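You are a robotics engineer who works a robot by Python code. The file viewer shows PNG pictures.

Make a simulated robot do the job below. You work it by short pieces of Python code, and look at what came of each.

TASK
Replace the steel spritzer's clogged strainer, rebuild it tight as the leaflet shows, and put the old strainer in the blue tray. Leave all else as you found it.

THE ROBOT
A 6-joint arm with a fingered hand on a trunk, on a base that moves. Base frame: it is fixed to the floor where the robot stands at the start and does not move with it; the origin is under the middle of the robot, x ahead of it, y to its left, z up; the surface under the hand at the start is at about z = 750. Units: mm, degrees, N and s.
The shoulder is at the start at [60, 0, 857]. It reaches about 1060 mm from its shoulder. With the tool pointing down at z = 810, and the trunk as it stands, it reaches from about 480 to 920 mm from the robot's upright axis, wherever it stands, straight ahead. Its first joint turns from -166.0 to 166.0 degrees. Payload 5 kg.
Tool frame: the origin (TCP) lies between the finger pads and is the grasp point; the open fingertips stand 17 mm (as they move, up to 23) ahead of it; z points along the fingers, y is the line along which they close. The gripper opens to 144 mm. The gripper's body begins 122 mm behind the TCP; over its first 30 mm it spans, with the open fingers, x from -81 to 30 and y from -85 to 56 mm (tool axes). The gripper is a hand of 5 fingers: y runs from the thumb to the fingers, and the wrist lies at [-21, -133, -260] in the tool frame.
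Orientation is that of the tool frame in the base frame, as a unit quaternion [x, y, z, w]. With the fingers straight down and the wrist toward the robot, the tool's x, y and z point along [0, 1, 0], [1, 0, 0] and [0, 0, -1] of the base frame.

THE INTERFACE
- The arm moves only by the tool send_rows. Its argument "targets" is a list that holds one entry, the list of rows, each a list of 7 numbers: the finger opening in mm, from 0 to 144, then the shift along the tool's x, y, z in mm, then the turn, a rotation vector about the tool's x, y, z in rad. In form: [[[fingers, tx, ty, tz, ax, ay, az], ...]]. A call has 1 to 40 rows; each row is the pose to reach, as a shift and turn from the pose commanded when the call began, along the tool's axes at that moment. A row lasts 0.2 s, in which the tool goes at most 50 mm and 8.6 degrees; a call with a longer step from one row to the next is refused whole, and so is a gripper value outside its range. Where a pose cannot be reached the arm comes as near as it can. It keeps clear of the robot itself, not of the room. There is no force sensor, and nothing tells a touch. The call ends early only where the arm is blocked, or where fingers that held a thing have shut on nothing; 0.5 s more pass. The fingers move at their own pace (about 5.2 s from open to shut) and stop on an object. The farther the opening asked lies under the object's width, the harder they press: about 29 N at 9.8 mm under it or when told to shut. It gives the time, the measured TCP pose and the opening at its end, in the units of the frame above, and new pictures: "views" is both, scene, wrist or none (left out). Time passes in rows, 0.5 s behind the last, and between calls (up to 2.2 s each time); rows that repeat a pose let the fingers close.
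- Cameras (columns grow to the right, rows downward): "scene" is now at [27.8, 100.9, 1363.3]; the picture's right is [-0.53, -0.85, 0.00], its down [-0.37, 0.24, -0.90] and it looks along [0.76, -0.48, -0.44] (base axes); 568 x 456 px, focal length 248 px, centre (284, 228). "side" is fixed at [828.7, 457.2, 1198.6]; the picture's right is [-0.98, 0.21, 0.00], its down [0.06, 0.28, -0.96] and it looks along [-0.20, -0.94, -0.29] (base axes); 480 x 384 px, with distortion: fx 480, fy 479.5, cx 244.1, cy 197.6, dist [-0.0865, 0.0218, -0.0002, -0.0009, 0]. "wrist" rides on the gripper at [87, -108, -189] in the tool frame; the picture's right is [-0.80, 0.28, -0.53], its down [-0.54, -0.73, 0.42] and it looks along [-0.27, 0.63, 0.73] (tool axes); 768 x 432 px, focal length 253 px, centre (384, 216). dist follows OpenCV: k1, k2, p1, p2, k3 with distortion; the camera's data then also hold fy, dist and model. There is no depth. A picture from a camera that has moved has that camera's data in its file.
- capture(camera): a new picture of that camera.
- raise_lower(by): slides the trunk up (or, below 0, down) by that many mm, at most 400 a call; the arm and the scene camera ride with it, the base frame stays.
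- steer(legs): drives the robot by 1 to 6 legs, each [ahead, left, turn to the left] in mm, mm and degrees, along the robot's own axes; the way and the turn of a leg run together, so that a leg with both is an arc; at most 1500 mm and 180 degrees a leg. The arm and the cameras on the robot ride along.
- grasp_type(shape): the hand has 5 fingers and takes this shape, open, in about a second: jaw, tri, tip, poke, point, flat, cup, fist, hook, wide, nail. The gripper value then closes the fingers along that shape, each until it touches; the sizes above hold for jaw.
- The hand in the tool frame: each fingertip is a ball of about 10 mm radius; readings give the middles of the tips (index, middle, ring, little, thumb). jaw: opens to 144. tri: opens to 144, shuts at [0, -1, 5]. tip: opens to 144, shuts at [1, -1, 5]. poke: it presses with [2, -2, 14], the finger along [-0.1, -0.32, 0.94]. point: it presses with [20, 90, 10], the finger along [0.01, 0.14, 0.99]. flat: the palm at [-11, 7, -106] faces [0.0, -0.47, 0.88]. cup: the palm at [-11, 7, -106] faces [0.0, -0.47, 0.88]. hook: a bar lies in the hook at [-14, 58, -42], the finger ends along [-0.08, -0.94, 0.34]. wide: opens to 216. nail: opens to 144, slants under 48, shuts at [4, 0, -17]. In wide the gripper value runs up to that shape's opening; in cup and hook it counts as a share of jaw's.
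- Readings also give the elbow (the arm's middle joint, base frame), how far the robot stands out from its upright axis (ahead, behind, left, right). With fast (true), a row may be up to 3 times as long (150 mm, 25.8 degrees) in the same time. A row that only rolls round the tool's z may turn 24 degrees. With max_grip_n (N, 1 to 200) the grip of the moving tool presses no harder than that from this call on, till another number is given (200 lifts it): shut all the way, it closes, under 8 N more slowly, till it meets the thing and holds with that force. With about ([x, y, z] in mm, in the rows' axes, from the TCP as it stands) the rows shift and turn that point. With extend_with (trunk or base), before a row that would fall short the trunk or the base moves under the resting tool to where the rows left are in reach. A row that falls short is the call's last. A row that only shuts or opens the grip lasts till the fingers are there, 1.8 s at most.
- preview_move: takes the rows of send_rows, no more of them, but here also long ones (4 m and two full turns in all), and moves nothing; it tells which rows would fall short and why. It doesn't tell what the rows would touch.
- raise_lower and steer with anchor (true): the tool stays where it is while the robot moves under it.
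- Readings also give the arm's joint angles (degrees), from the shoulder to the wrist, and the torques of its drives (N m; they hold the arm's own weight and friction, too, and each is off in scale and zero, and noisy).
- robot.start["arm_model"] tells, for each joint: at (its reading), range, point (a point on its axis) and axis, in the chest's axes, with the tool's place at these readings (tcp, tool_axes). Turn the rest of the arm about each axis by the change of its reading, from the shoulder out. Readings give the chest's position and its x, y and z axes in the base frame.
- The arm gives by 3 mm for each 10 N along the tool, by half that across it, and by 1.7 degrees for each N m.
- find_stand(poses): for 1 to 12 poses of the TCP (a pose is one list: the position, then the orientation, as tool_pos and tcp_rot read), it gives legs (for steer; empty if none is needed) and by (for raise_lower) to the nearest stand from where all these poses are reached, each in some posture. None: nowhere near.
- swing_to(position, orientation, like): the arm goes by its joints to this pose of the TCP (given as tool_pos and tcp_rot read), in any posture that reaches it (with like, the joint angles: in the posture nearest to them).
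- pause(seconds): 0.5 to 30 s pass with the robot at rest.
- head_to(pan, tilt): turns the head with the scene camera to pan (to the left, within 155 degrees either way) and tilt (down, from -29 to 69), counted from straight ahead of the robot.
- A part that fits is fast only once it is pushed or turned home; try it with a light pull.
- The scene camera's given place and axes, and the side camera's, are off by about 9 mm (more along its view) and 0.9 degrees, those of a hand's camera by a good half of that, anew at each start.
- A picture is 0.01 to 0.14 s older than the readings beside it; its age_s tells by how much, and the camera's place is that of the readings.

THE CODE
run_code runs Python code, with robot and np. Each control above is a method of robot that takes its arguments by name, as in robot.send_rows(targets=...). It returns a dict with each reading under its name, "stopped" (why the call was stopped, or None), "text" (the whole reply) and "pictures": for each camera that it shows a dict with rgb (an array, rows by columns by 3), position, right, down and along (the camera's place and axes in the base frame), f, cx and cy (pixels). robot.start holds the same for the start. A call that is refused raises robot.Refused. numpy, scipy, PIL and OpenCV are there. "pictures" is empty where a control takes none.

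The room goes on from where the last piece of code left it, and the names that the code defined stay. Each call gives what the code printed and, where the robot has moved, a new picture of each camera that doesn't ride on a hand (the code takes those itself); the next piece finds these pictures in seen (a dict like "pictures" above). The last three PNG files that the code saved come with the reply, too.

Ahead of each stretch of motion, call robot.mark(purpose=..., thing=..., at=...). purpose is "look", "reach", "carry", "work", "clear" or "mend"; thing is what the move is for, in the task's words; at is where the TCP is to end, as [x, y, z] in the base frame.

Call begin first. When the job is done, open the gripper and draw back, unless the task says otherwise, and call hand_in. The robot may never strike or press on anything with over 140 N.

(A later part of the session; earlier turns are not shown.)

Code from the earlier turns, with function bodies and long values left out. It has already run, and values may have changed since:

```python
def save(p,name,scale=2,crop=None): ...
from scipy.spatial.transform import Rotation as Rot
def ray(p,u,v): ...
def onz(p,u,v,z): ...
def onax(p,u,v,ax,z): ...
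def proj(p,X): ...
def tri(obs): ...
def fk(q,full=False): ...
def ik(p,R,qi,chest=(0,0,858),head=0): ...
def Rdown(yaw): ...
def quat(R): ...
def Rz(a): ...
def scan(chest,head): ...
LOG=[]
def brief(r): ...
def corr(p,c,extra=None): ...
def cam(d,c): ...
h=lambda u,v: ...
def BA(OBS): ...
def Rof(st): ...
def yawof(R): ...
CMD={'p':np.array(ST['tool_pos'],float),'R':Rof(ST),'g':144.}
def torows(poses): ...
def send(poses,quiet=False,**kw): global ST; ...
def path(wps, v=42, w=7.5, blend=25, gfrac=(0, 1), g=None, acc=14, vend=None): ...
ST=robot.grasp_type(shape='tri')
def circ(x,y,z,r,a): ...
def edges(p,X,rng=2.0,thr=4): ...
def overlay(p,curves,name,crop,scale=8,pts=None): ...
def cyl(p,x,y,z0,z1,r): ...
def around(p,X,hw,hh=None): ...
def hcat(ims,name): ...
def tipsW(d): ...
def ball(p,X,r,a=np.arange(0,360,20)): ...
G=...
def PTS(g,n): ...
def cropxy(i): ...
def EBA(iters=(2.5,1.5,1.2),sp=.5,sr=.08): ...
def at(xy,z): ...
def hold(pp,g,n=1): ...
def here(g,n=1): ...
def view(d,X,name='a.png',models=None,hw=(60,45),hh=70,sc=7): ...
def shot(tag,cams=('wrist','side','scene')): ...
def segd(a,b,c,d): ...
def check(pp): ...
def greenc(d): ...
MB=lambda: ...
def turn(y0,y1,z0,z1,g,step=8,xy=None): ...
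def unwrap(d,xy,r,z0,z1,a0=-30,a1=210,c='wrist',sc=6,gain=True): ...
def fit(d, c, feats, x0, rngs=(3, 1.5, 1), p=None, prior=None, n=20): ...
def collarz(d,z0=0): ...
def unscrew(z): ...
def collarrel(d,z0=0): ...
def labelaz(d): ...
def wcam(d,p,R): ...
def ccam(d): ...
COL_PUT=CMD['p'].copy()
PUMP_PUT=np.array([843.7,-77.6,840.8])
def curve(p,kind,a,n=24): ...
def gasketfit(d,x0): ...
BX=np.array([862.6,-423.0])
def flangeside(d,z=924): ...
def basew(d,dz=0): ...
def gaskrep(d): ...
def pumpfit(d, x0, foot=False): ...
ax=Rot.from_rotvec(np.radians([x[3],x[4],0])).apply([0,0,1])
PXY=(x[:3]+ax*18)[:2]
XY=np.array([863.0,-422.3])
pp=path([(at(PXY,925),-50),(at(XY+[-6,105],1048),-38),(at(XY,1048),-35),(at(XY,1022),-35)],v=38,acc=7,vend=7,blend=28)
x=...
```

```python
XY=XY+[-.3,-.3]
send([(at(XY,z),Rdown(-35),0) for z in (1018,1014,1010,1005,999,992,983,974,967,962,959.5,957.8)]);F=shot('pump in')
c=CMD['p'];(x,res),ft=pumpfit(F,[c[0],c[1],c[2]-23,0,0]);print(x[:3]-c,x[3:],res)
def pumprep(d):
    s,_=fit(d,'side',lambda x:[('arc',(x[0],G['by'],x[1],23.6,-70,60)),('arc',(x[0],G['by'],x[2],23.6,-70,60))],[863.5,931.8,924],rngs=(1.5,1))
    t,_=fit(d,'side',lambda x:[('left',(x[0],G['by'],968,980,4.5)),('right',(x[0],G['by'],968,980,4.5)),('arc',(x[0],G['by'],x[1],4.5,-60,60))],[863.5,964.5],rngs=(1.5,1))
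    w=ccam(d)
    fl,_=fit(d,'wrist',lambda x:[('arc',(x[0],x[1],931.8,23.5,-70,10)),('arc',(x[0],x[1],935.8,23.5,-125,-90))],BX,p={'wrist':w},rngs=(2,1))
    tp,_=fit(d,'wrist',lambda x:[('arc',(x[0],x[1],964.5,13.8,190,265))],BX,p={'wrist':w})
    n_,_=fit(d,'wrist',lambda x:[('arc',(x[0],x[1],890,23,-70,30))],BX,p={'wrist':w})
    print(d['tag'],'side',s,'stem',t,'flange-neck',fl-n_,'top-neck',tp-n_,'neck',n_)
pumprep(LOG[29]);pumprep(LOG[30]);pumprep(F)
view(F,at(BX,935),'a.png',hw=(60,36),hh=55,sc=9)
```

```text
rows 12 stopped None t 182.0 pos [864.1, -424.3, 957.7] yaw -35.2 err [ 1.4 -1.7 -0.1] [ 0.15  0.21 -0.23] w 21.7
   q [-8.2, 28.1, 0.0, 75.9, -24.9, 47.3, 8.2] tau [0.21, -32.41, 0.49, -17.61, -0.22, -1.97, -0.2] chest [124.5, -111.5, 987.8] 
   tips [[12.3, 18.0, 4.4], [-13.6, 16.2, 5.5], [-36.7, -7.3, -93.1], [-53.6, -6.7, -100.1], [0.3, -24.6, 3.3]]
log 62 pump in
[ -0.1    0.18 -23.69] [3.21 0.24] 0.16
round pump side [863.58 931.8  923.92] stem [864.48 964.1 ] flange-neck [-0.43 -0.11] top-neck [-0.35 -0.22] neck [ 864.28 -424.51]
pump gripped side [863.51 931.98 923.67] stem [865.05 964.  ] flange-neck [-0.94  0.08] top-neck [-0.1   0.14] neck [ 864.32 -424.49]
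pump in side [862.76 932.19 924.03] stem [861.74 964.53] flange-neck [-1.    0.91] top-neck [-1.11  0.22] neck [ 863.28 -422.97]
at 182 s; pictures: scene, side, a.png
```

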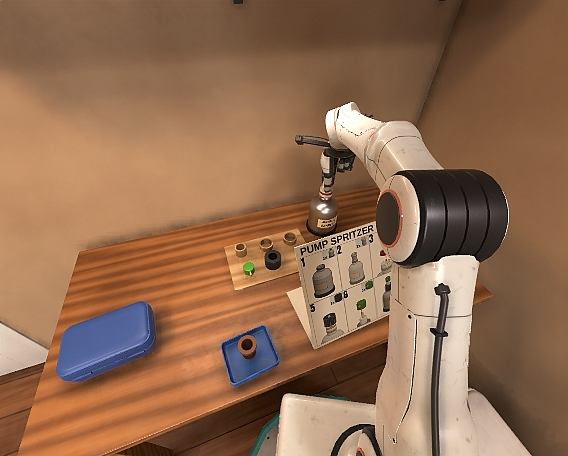

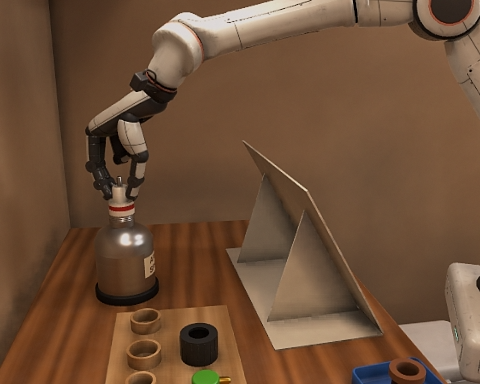

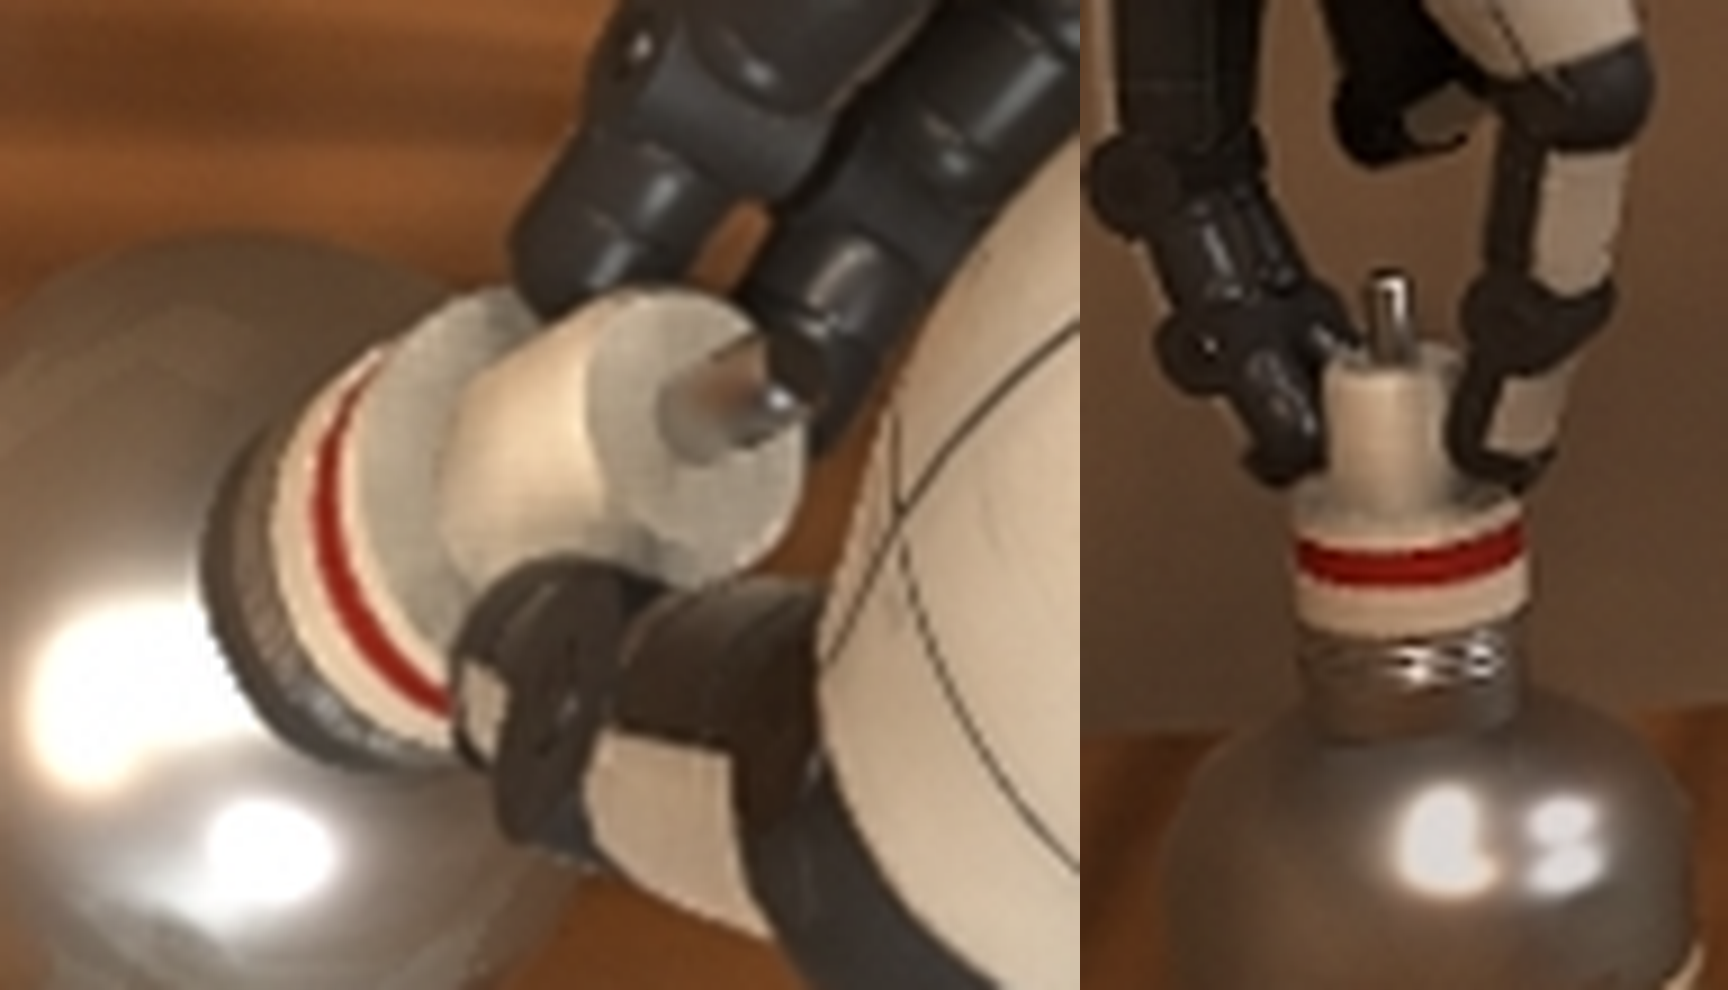

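```python
XY=XY+[.7,-.6]
send([(at(XY,957.6),Rdown(-35),0),(at(XY,955.8),Rdown(-35),0)]);F=shot('pump pressed');pumprep(F)
robot.mark(purpose='clear',thing='pump of the spritzer',at=[863,-423,956])
send(here(46));F=shot('pump released 2');pumprep(F)
view(F,at(BX,935),'a.png',hw=(60,36),hh=55,sc=9)
```

```text
rows 2 stopped None t 182.9 pos [865.2, -424.1, 957.8] yaw -35.2 err [ 1.8 -0.9  2. ] [ 0.05  0.15 -0.23] w 21.7
   q [-8.2, 28.3, 0.0, 75.7, -24.8, 47.2, 8.3] tau [0.09, -30.01, 0.32, -17.56, -0.03, -1.75, -0.25] chest [124.2, -111.4, 987.9] 
   tips [[12.3, 18.0, 4.4], [-13.6, 16.2, 5.5], [-36.7, -7.3, -93.1], [-53.6, -6.7, -100.1], [0.3, -24.6, 3.3]]
log 63 pump pressed
pump pressed side [863.54 931.31 923.98] stem [864.93 963.4 ] flange-neck [-0.39  1.14] top-neck [-0.54  1.03] neck [ 862.68 -422.87]
rows 1 stopped None t 184.6 pos [864.9, -421.9, 956.0] yaw -35.2 err [1.5 1.3 0.2] [ 0.15  0.21 -0.23] w 45.9
   q [-8.2, 28.3, 0.0, 75.8, -24.9, 47.1, 8.4] tau [0.99, -32.57, 0.26, -18.05, -0.17, -2.03, -0.22] chest [124.4, -111.5, 987.8] 
   tips [[11.5, 33.0, 5.0], [-12.8, 32.5, 5.7], [-34.7, -10.1, -79.9], [-51.9, -9.7, -88.7], [-0.3, -33.9, 4.6]]
log 64 pump released 2
pump released 2 side [863.5  931.38 923.97] stem [864.95 963.48] flange-neck [-0.36  1.03] top-neck [-0.64  0.32] neck [ 862.89 -423.66]
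at 185 s; pictures: scene, side, a.png
```

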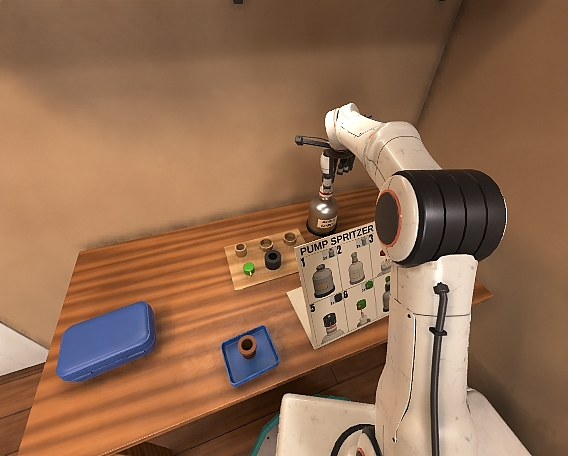

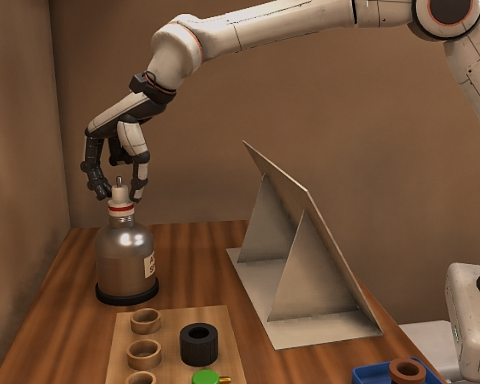

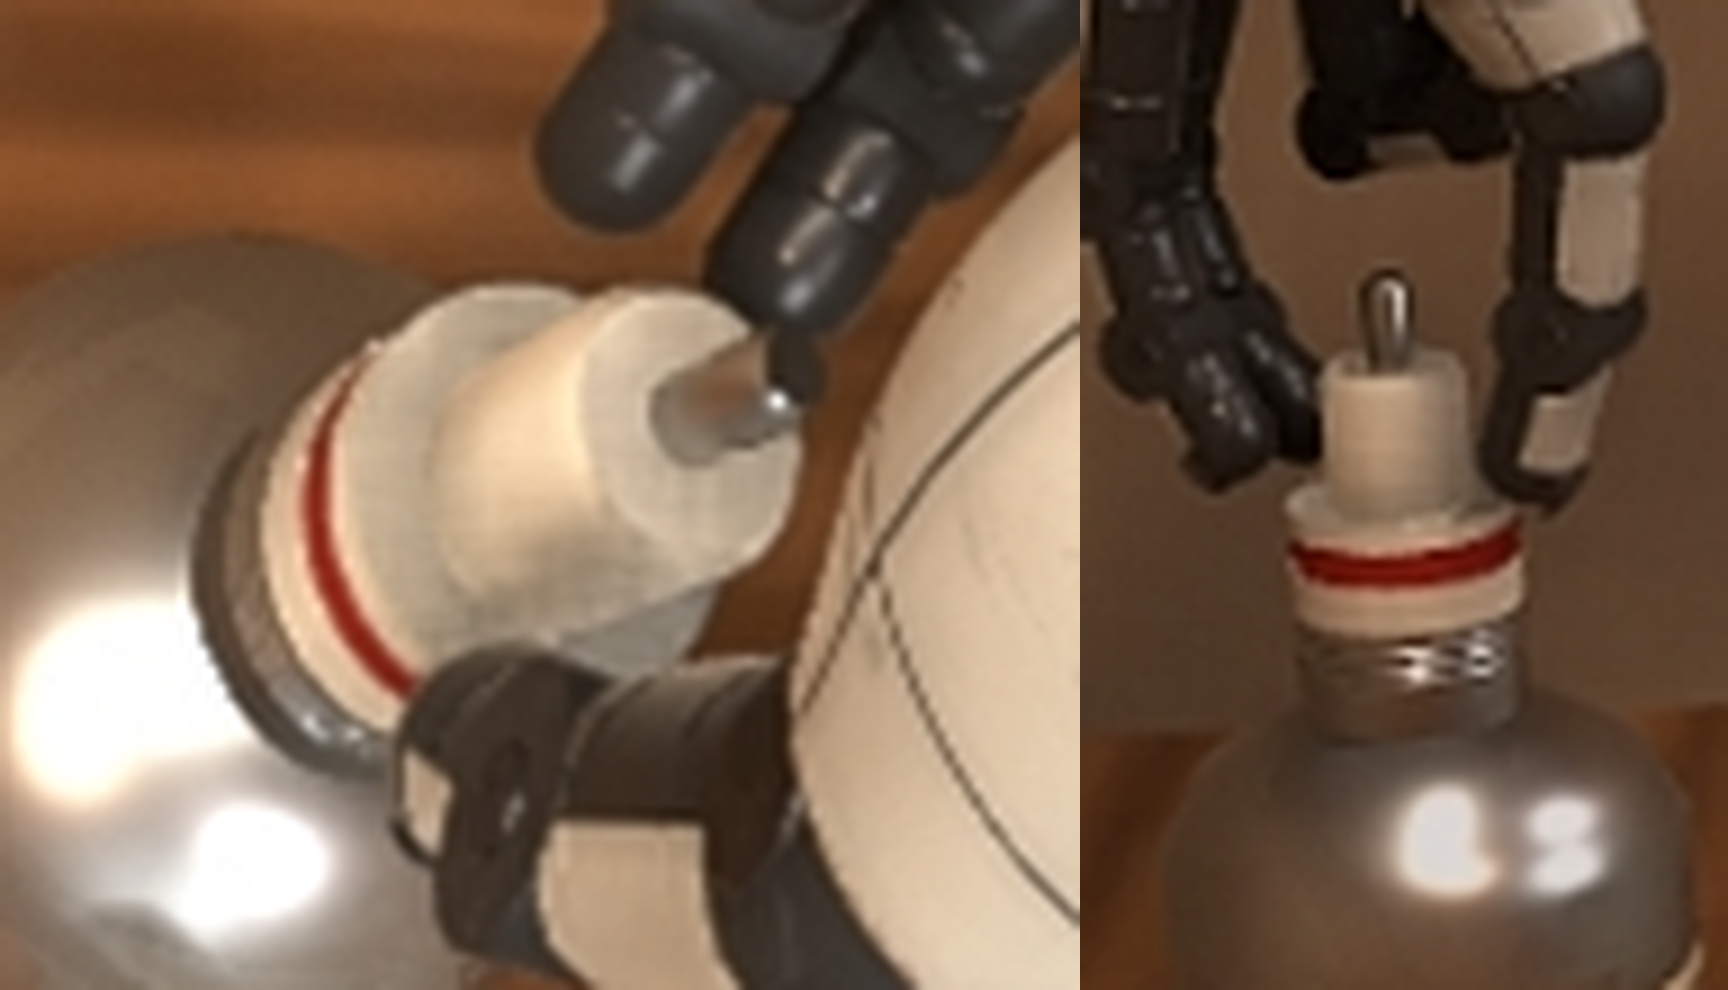

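```python
def colfit(d,x0,op=False):
    # x: centre of the collar's top, tilt
    ft=lambda x:[('tarc',(*x,-40.3,28.4,-72,50 if op else 15)),('tarc',(*x,0,16.2,-100,100)),('tarc',(*x,0,16.2,130,250)),('tarc',(*x,-.5,28.2,-110,-88))]
    return fit(d,'wrist',ft,x0,p={'wrist':ccam(d)},prior=[5,5,.7,3,3],rngs=(2.5,1.5,1)),ft
for i in (26,27,28):
    c=LOG[i]['cmd'][0];(x,res),ft=colfit(LOG[i],[c[0],c[1],c[2]+8.5,0,0],i==28);print(i,x[:3]-c,x[3:],res)
CXY=COL_PUT[:2].copy()
pp=path([(at(XY,1035),-35),(at(CXY+[25,-60],960),-55),(at(CXY,870),-58),(at(CXY,790),-58)],v=42,vend=8,blend=25,g=69)
robot.mark(purpose='reach',thing='black collar of the spritzer',at=[755,-168,790])
if check(pp):
    send(pp);F=shot('round collar 2');c=CMD['p'];(x,res),ft=colfit(F,[c[0],c[1],c[2]+8.5,0,0],1);print(x[:3]-c,x[3:],res)
    w=ccam(F);hcat([overlay(w,[curve(w,k,a,12) for k,a in ft(x)],None,around(w,c,60,55),9),overlay(F['side'],[],None,(160,290,250,384),9)],'a.png')
```

```text
26 [ 0.06 -1.66  7.86] [0.68 0.19] 0.11
27 [-0.82 -1.7   7.87] [ 1.26 -0.03] 0.11
28 [-0.68 -1.09  8.27] [0.7  0.35] 0.14
clear (53, 'palm', 2, 14) ikerr 0.0 maxdq 11 minj6 48 q [-38.  22.   0. 111. -66.  51.  91.]
rows 15 stopped None t 188.0 pos [753.4, -169.2, 791.7] yaw -57.7 err [-1.6 -1.2  1.7] [0.   0.   0.27] w 67.6
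   q [-38.1, 21.6, 0.0, 111.2, -66.0, 51.0, 91.0] tau [0.26, -26.04, 0.34, -13.93, -1.51, 0.07, -0.15] chest [123.9, -111.4, 986.5] 
   tips [[12.2, 43.5, 6.5], [-12.7, 45.2, 6.0], [-34.2, -9.5, -79.4], [-51.5, -11.3, -88.4], [0.0, -46.0, 3.4]]
log 65 round collar 2
[-0.57  1.75  7.28] [0.87 0.21] 0.23
at 188 s; pictures: scene, side, a.png
```

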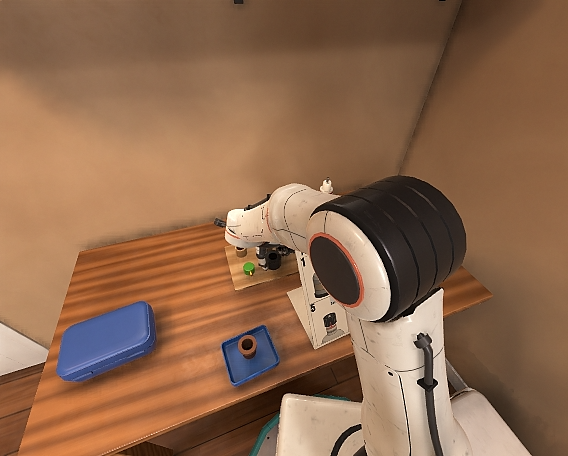

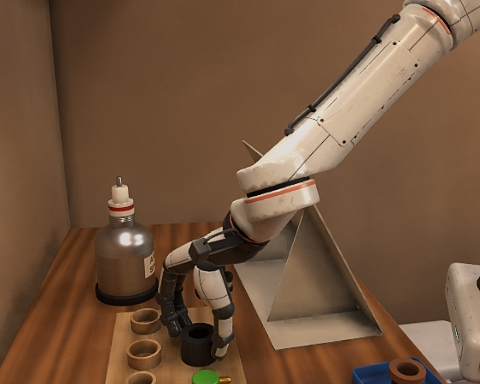

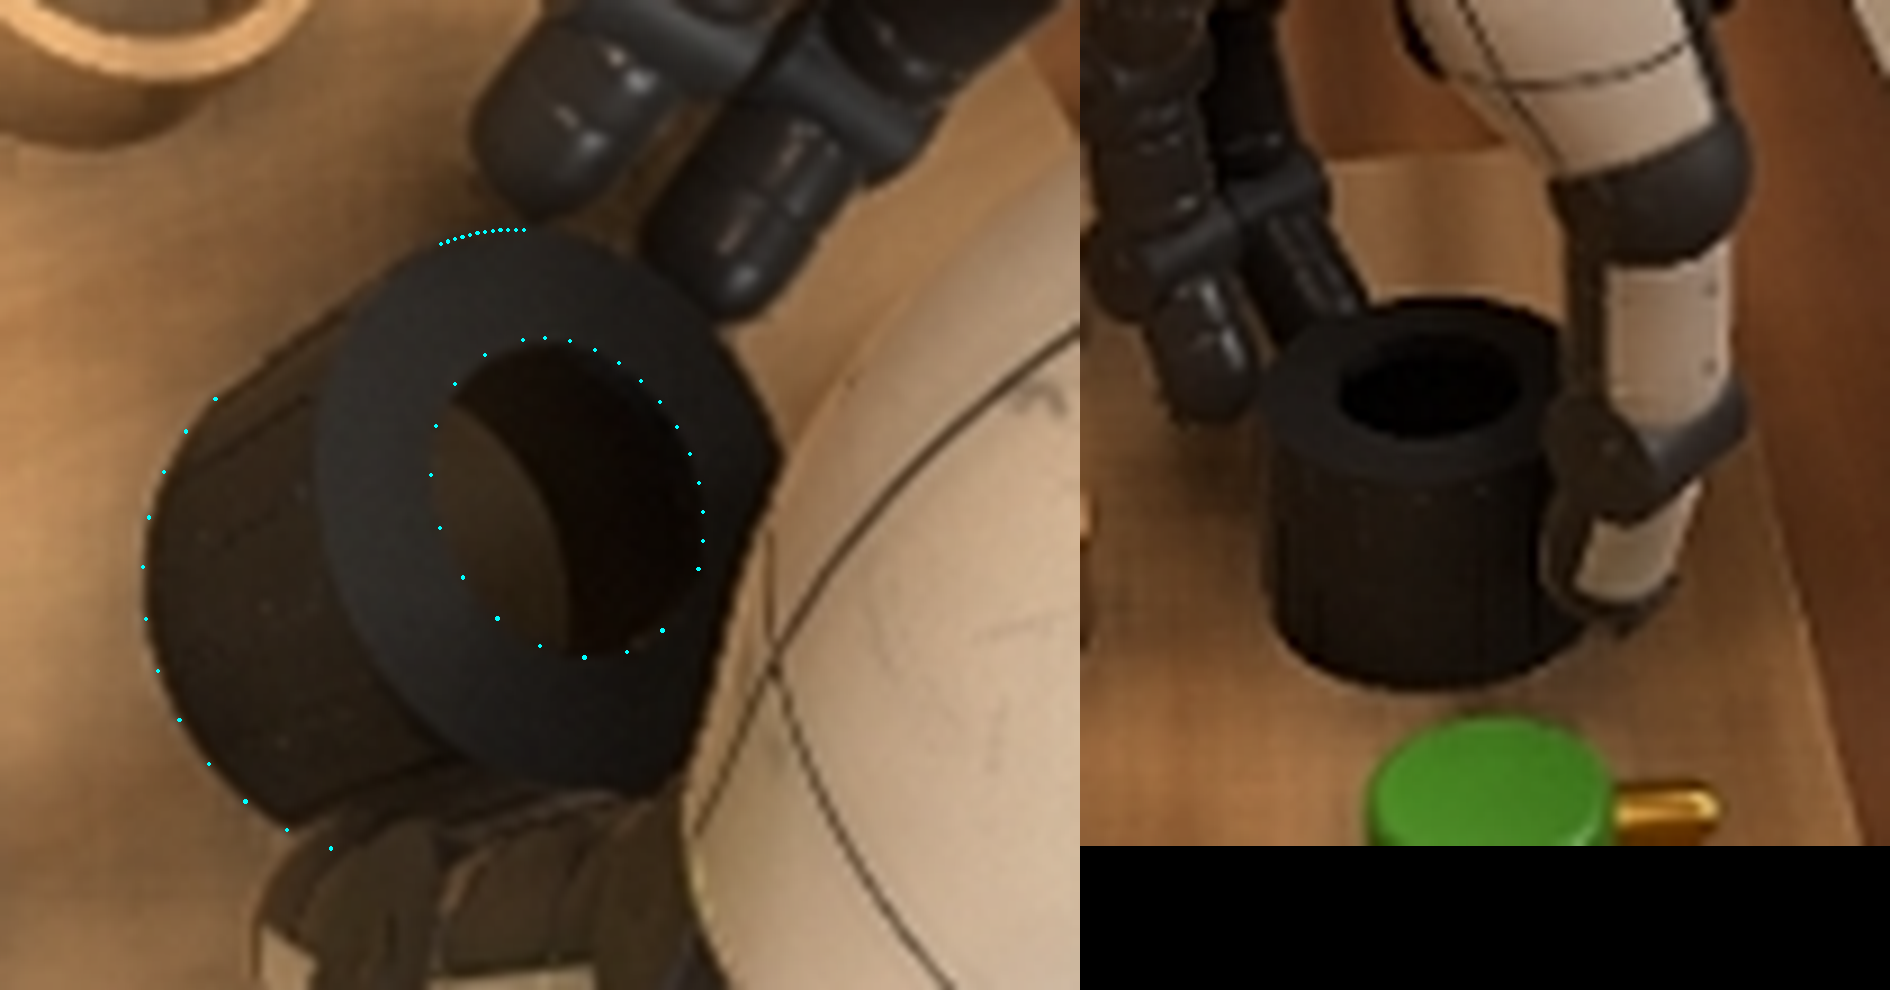

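```python
CXY=CXY+[.2,1.8]
send(hold([(at(CXY,789),Rdown(-58),64)],0),max_grip_n=20);F0=shot('collar gripped 2');c=CMD['p'];(x,res),ft=colfit(F0,[c[0],c[1],c[2]+8.5,0,0]);print(x[:3]-c,x[3:],res)
robot.mark(purpose='carry',thing='black collar of the spritzer',at=[863,-423,940])
XY=np.array([863.0,-423.0])
pp=path([(at(CXY,875),-58),(at(CXY+[30,-55],965),-48),(at(XY+[-12,40],1048),15),(at(XY,1045),28),(at(XY,975),30)],v=42,w=8.2,acc=10,vend=9,blend=25)
for p,R,g in pp: print(p,round(yawof(R)))
if 40<ST['gripper_width']<52 and check(pp):
    send(pp);F=shot('collar over pump');c=CMD['p'];(x,res),ft=colfit(F,[c[0],c[1],c[2]+8.5,0,0]);print(x[:3]-c,x[3:],res)
    view(F,at(BX,945),'a.png',hw=(60,36),hh=55,sc=9)
```

```text
rows 2 stopped None t 189.8 pos [756.0, -167.2, 789.3] yaw -57.7 err [ 0.8 -1.   0.3] [ 0.14 -0.08  0.27] w 49.3
   q [-38.4, 21.8, 0.0, 110.9, -66.1, 51.1, 91.2] tau [0.74, -25.96, 0.04, -13.93, -1.35, 0.2, -0.26] chest [123.9, -111.4, 986.5] 
   tips [[13.0, 32.8, 5.3], [-11.3, 34.4, 4.8], [-34.8, -9.7, -87.6], [-51.1, -10.4, -94.6], [0.8, -35.8, 3.4]]
log 66 collar gripped 2
[-0.32 -2.    8.36] [1.38 0.25] 0.19
[ 755.2  -166.2   798.44] -58
[ 755.2  -166.2   817.31] -58
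[ 755.2  -166.2   845.62] -58
[ 758.25 -171.79  881.37] -57
[ 768.33 -190.28  914.4 ] -54
[ 779.17 -210.16  946.88] -50
[ 788.75 -230.03  969.22] -45
[ 796.87 -249.91  979.73] -37
[ 804.96 -269.78  989.92] -29
[ 813.04 -289.66 1000.12] -21
[ 821.12 -309.53 1010.31] -14
[ 829.2  -329.4  1020.51] -6
[ 837.29 -349.28 1030.7 ] 2
[ 845.37 -369.15 1040.9 ] 10
[ 853.13 -390.39 1046.95] 17
[ 860.13 -413.42 1044.7 ] 25
[ 862.94 -422.79 1025.62] 29
[ 863.   -423.   1000.48] 29
[ 863.   -423.    983.49] 30
[ 863. -423.  975.] 30
clear (55, 'palm', 2, 0) ikerr 0.0 maxdq 18 minj6 45 q [  2.  45.   0.  47.   9.  86. -93.]
rows 20 stopped None t 194.2 pos [865.1, -423.1, 975.8] yaw 29.8 err [ 2.1 -0.1  0.8] [ 0.1  -0.06 -0.16] w 48.6
   q [2.5, 44.9, 0.0, 46.9, 9.2, 85.7, -93.0] tau [0.45, -37.18, 0.24, -16.58, 2.81, 0.36, -0.21] chest [124.3, -111.9, 987.3] 
   tips [[13.0, 32.8, 5.3], [-11.3, 34.4, 4.8], [-35.8, -6.2, -93.8], [-52.8, -8.8, -100.0], [0.6, -36.4, 4.0]]
log 67 collar over pump
[ 2.27 -0.52  7.93] [0.23 1.23] 0.2
at 194 s; pictures: scene, side, a.png
```

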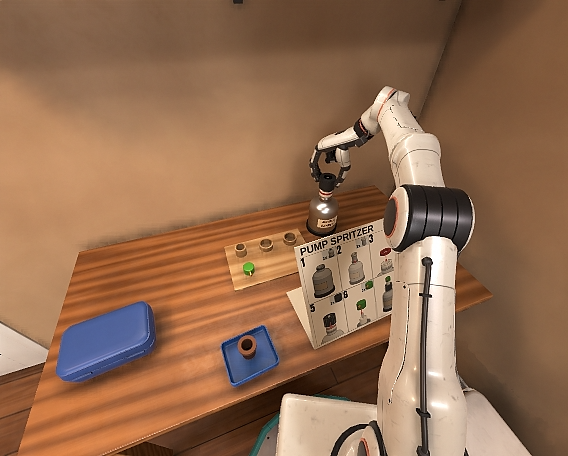

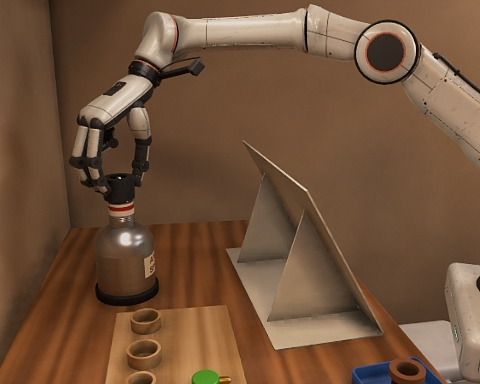

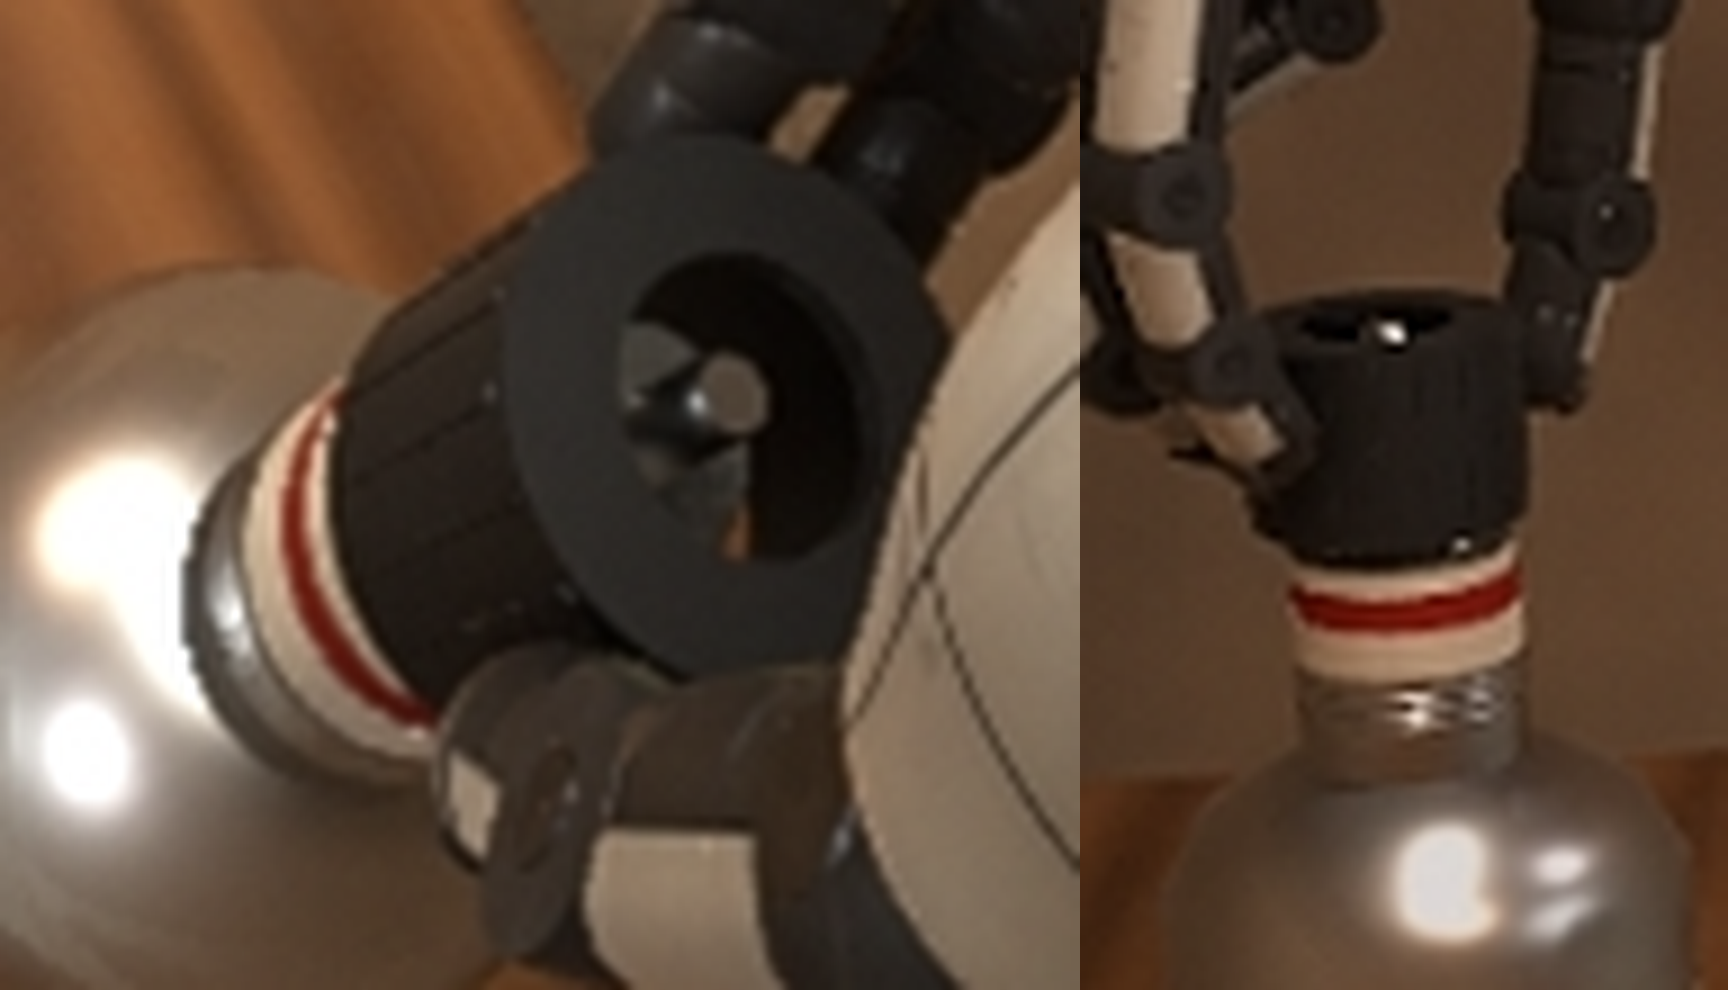

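```python
for i in (26,67):
    d=LOG[i];c=d['cmd'][0];w=ccam(d)
    s,r0=fit(d,'side',lambda x:[('arc',(x[0],G['by'],x[1],28.4,-85,60)),('full',(x[2],G['by'],x[3],16.2))],[865,c[2]-32,865,c[2]+8],rngs=(2.5,1.5,1))
    dz=s[1]-(c[2]-32.3)
    cb,_=fit(d,'wrist',lambda x:[('arc',(x[0],x[1],c[2]-32.3,28.4,-72,15))],c[:2],p={'wrist':w})
    ct,_=fit(d,'wrist',lambda x:[('full',(x[0],x[1],c[2]+8,16.2))],c[:2],p={'wrist':w})
    st,_=fit(d,'wrist',lambda x:[('arc',(x[0],x[1],914-dz,23.7,-70,60))],c[:2],p={'wrist':w},rngs=(2,1))
    sm,_=fit(d,'wrist',lambda x:[('arc',(x[0],x[1],983.3-dz,4.2,90,270))],c[:2]+[-1,0],p={'wrist':w},rngs=(2.5,1.5,1))
    b,_=basew(d,-dz)
    print(i,'side',s,'dz',dz,'| collar bottom',cb,'top',ct,'| strainer',st,'stem',sm,'base',b)
```

```text
26 side [860.7  938.65 862.81 982.03] dz -3.047291457706592 | collar bottom [ 862.97 -424.47] top [ 862.94 -424.8 ] | strainer [ 862.59 -422.5 ] stem [ 862.72 -422.84] base [ 862.48 -423.76]
67 side [860.82 938.48 866.7  984.15] dz -4.22070302633233 | collar bottom [ 864.6  -423.51] top [ 865.09 -424.01] | strainer [ 862.09 -423.77] stem [ 859.66 -421.33] base [ 861.51 -422.99]
at 194 s; pictures: none, as the robot has not moved
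```

```python
for i,dz in ((26,0),(67,1.1)):
    d=LOG[i];c=d['cmd'][0];w=ccam(d)
    cb,_=fit(d,'wrist',lambda x:[('arc',(x[0],x[1],c[2]-32.3,28.4,-72,15))],c[:2],p={'wrist':w})
    ct,_=fit(d,'wrist',lambda x:[('full',(x[0],x[1],c[2]+8,16.2))],c[:2],p={'wrist':w})
    st,_=fit(d,'wrist',lambda x:[('arc',(x[0],x[1],914-dz,23.7,-70,60))],c[:2],p={'wrist':w},rngs=(2,1))
    sm,_=fit(d,'wrist',lambda x:[('arc',(x[0],x[1],983.3-dz,4.2,90,270))],c[:2]+[-1,0],p={'wrist':w},rngs=(2.5,1.5,1))
    b,_=basew(d,-dz)
    print(i,'| collar bottom',cb,'top',ct,'| strainer',st,'stem',sm,'base',b)
```

```text
26 | collar bottom [ 862.97 -424.47] top [ 862.94 -424.8 ] | strainer [ 863.   -423.77] stem [ 863.48 -425.14] base [ 862.59 -424.26]
67 | collar bottom [ 864.6  -423.51] top [ 865.09 -424.01] | strainer [ 863.09 -422.41] stem [ 863.79 -421.87] base [ 862.38 -423.18]
at 194 s; pictures: none, as the robot has not moved
```

```python
XY=XY+[-1.9,1.2]
send([(at(XY,z),Rdown(30),0) for z in (973,970,966,962,957,952,947,943,940.5,939)]);F=shot('collar on thread')
print(collarrel(F,9),labelaz(F));c=CMD['p'];(x,res),ft=colfit(F,[c[0]+2,c[1]-.5,c[2]+8,0,0]);print(x[:3]-c,x[3:],res)
view(F,at(BX,925),'a.png',hw=(60,36),hh=55,sc=9)
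```

```text
rows 10 stopped None t 196.5 pos [862.0, -422.2, 940.7] yaw 29.9 err [ 0.9 -0.4  1.7] [ 0.08 -0.31 -0.1 ] w 48.6
   q [2.6, 43.9, 0.0, 53.5, 12.8, 79.8, -94.4] tau [1.57, -34.62, 0.28, -16.3, 1.9, 0.41, -0.23] chest [124.4, -111.8, 987.3] 
   tips [[13.0, 32.8, 5.3], [-12.5, 33.6, 5.0], [-35.8, -6.2, -93.8], [-52.8, -8.8, -100.0], [0.4, -35.1, 3.5]]
log 68 collar on thread
(array([8.49, 9.03]), array([863.55, 748.51])) (array([130.32]), 0.1)
[ 2.02 -0.83  9.81] [-0.35  0.9 ] 0.16
at 197 s; pictures: scene, side, a.png
```

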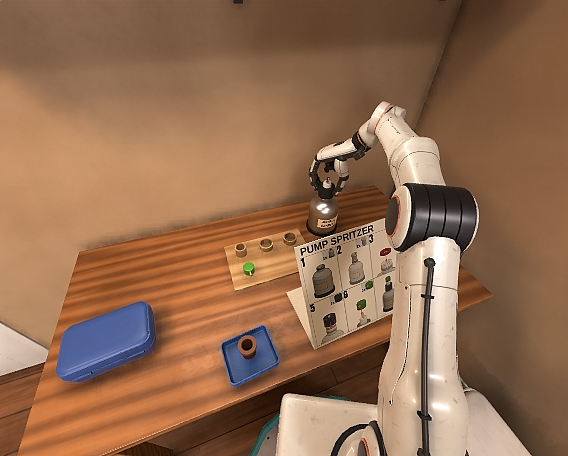

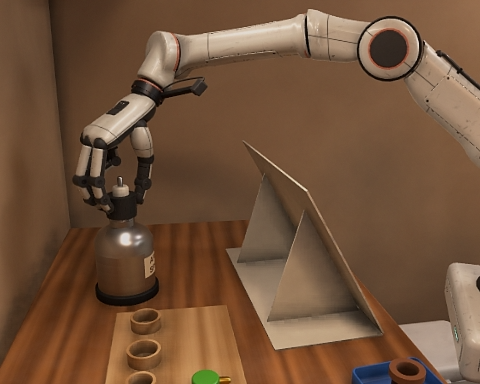

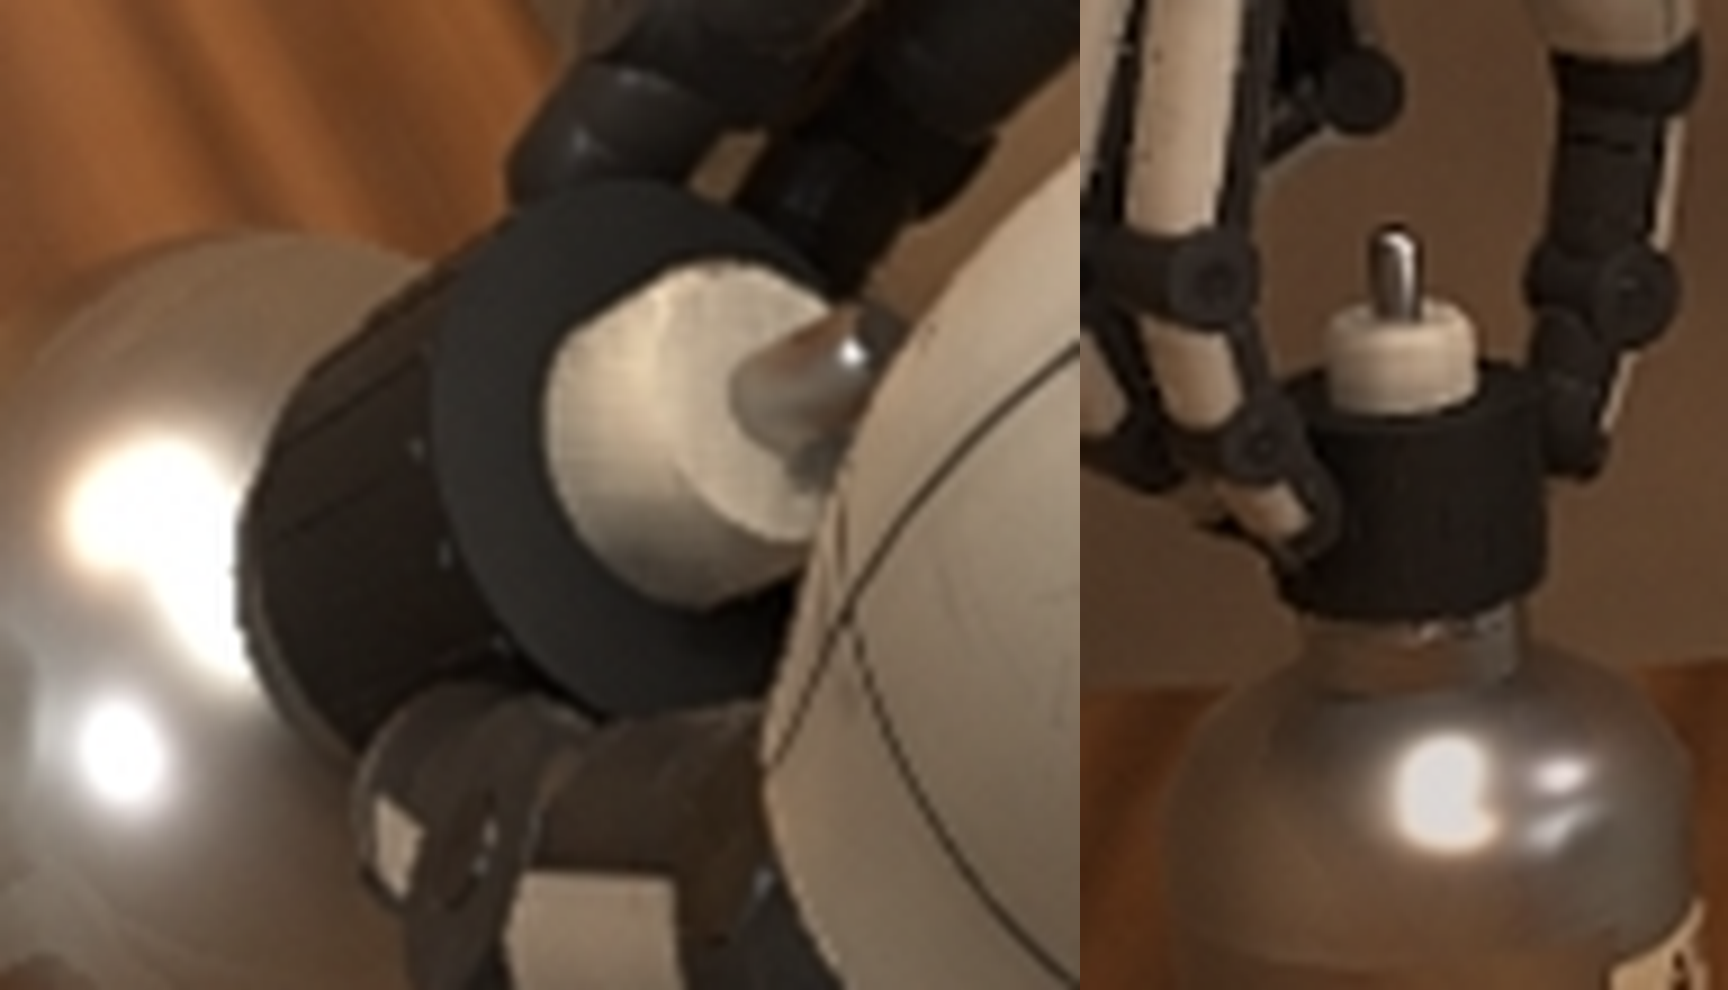

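```python
robot.mark(purpose='work',thing='black collar of the spritzer',at=[863,-423,932])
AXS=np.array([862.8,-422.6]);off=np.r_[AXS-XY,0]
pp=[(at(AXS,939-1.3*k/16)-Rz(-130*k/16)@off,Rdown(30-130*k/16),0) for k in range(1,17)]
send(pp);F=shot('screw 130');print(collarrel(F,8),labelaz(F))
view(F,at(BX,925),'a.png',hw=(60,36),hh=55,sc=9)
```

```text
rows 16 stopped None t 200.1 pos [865.3, -424.6, 938.1] yaw -100.1 err [ 0.79 -2.79  0.4 ] [-0.49 -0.3  -0.1 ] w 49.3
   q [-17.8, 48.9, 0.0, 45.2, -69.6, 102.9, 59.3] tau [0.0, -36.82, 0.26, -15.71, -2.01, -1.28, -0.1] chest [124.4, -111.4, 987.3] 
   tips [[12.9, 33.1, 4.5], [-12.5, 33.6, 5.0], [-35.8, -6.2, -93.8], [-52.8, -8.8, -100.0], [-1.3, -35.7, 3.8]]
log 69 screw 130
(array([7.55, 7.87]), array([863.58, 748.53])) (array([130.32]), 0.1)
at 200 s; pictures: scene, side, a.png
```

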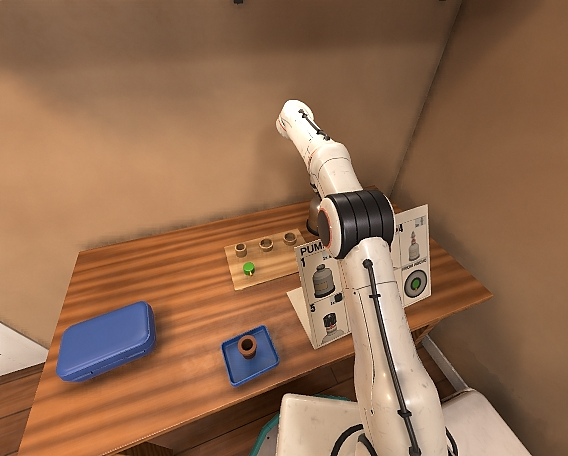

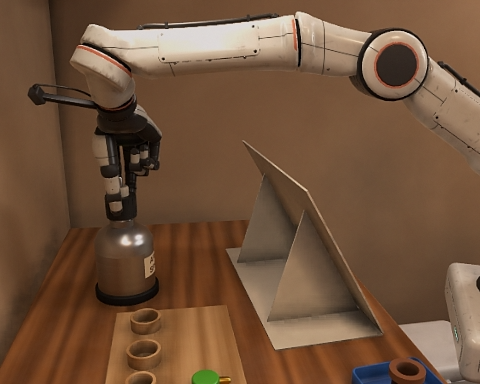

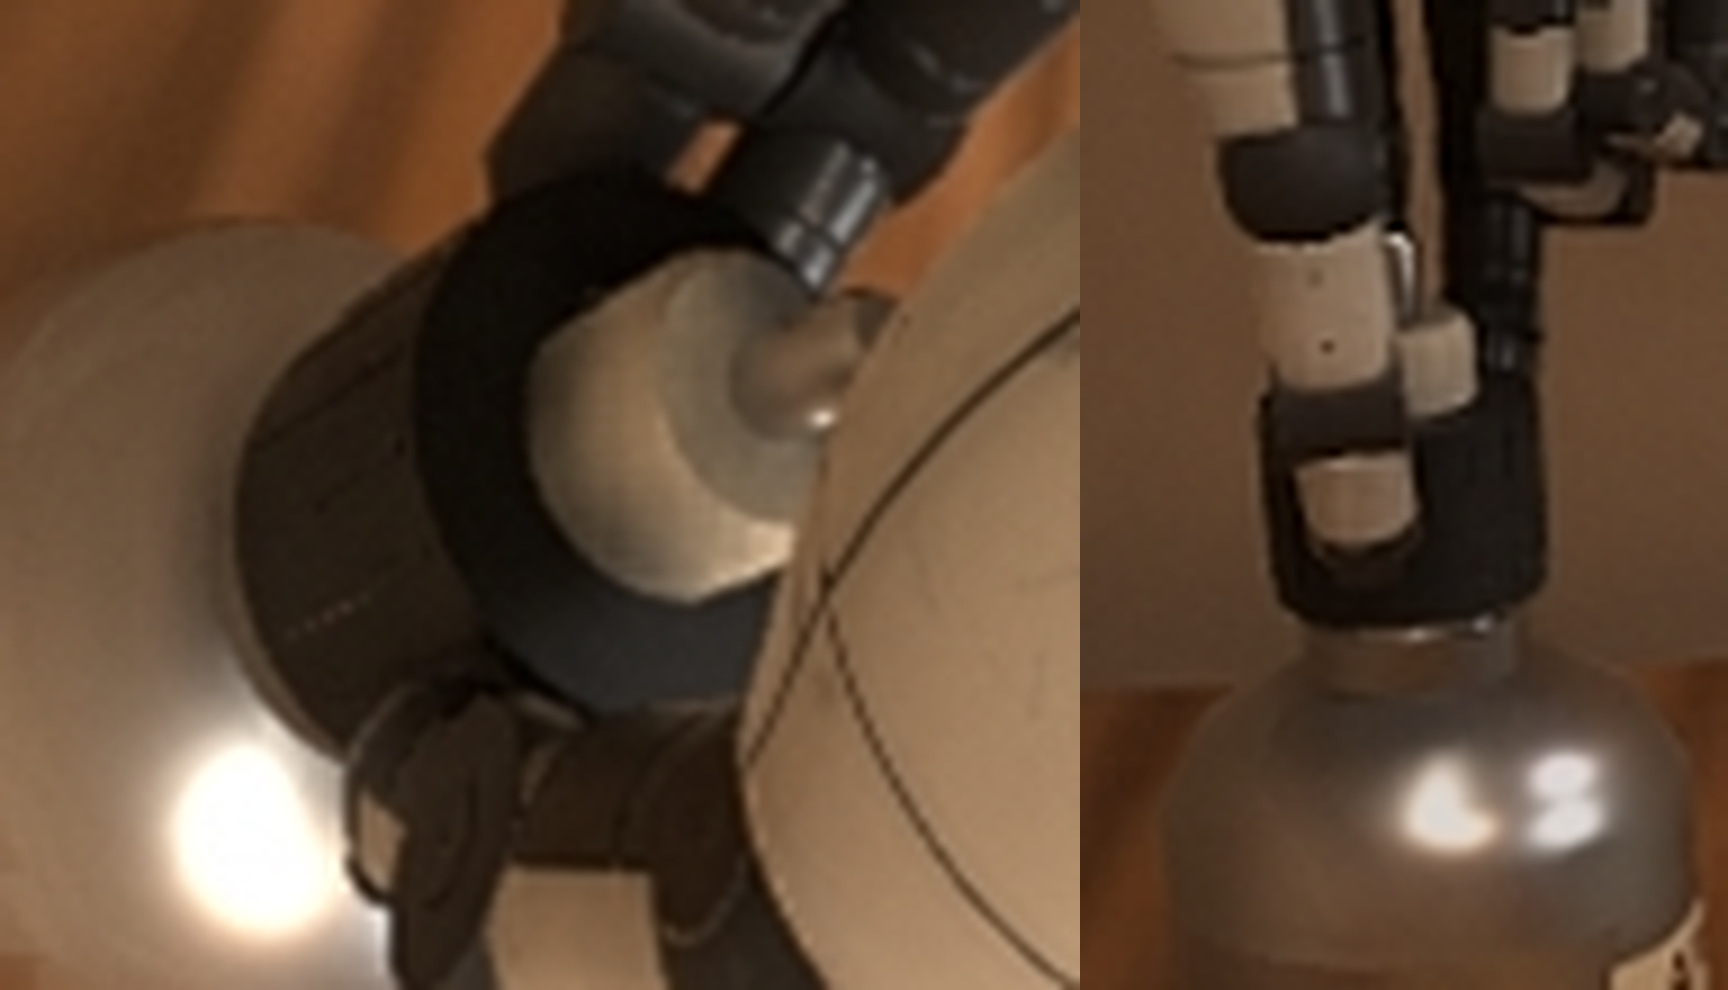

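```python
BX=np.array([863.0,-422.8])
def screw(hgt,y0=30,y1=-100,push=1.0,**kw):
    z=931.5+hgt;ya=yawof(CMD['R'])
    pp=here(70)+[(at(BX,z),Rdown(ya+8),70)]+turn(ya+8,y0,z,z,70,16)
    return send(hold(pp,0)+turn(y0,y1,z,z-(y0-y1)/120-push,0,8.2),**kw)
hgt=7.8;tot=130
for k in range(3):
    r=screw(hgt,max_grip_n=200);tot+=130;hgt-=130/120
    F=shot('screw %d'%tot);cz,b=collarrel(F,hgt);la=labelaz(F)[0][0];print(tot,'expect %.2f'%hgt,cz,b,la)
    if r['stopped'] or abs(cz[0]-hgt)>.6 or abs(la-130.3)>2: break
view(F,at(BX,925),'a.png',hw=(60,36),hh=55,sc=9)
```

```text
rows 27 stopped None t 208.5 pos [863.8, -424.2, 937.7] yaw -100.2 err [ 0.8  -1.4   0.48] [ 0.32 -0.26 -0.21] w 47.3
   q [-17.6, 48.8, 0.0, 45.4, -69.0, 102.9, 59.1] tau [2.16, -38.04, 0.35, -17.35, -3.12, -1.94, 0.02] chest [125.1, -112.2, 986.2] 
   tips [[11.2, 32.2, 4.8], [-13.2, 33.1, 4.6], [-35.8, -6.2, -93.8], [-52.9, -6.6, -99.9], [-2.0, -35.3, 3.6]]
log 70 screw 260
260 expect 6.72 [6.23 6.99] [863.64 748.56] 130.31724907544225
rows 27 stopped None t 217.0 pos [864.1, -422.6, 935.9] yaw -100.2 err [ 1.1   0.2  -0.23] [ 0.22 -0.13 -0.21] w 44.8
   q [-17.6, 48.9, 0.0, 45.5, -69.1, 102.8, 59.1] tau [0.01, -36.14, 0.51, -15.21, -2.03, -1.48, -0.14] chest [124.7, -112.3, 986.3] 
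   tips [[11.8, 32.1, 5.9], [-13.2, 33.1, 4.6], [-34.1, -7.7, -93.4], [-52.7, -7.4, -99.8], [-1.2, -36.3, 4.4]]
log 71 screw 390
390 expect 5.63 [5.62 5.71] [863.64 748.58] 130.3282894069897
rows 27 stopped None t 225.5 pos [864.6, -423.3, 936.4] yaw -100.0 err [ 1.6  -0.5   1.35] [-0.14 -0.33  0.02] w 45.3
   q [-17.7, 48.6, 0.0, 46.1, -69.0, 102.1, 59.6] tau [3.23, -36.58, 0.48, -16.92, -3.3, -1.4, -0.12] chest [125.1, -112.1, 986.2] 
   tips [[11.8, 31.9, 5.7], [-13.2, 33.1, 4.6], [-36.4, -5.7, -92.7], [-52.9, -6.6, -100.1], [-2.3, -37.5, 4.6]]
log 72 screw 520
520 expect 4.55 [4.72 4.84] [863.65 748.6 ] 130.3061770862277
at 226 s; pictures: scene, side, a.png
```

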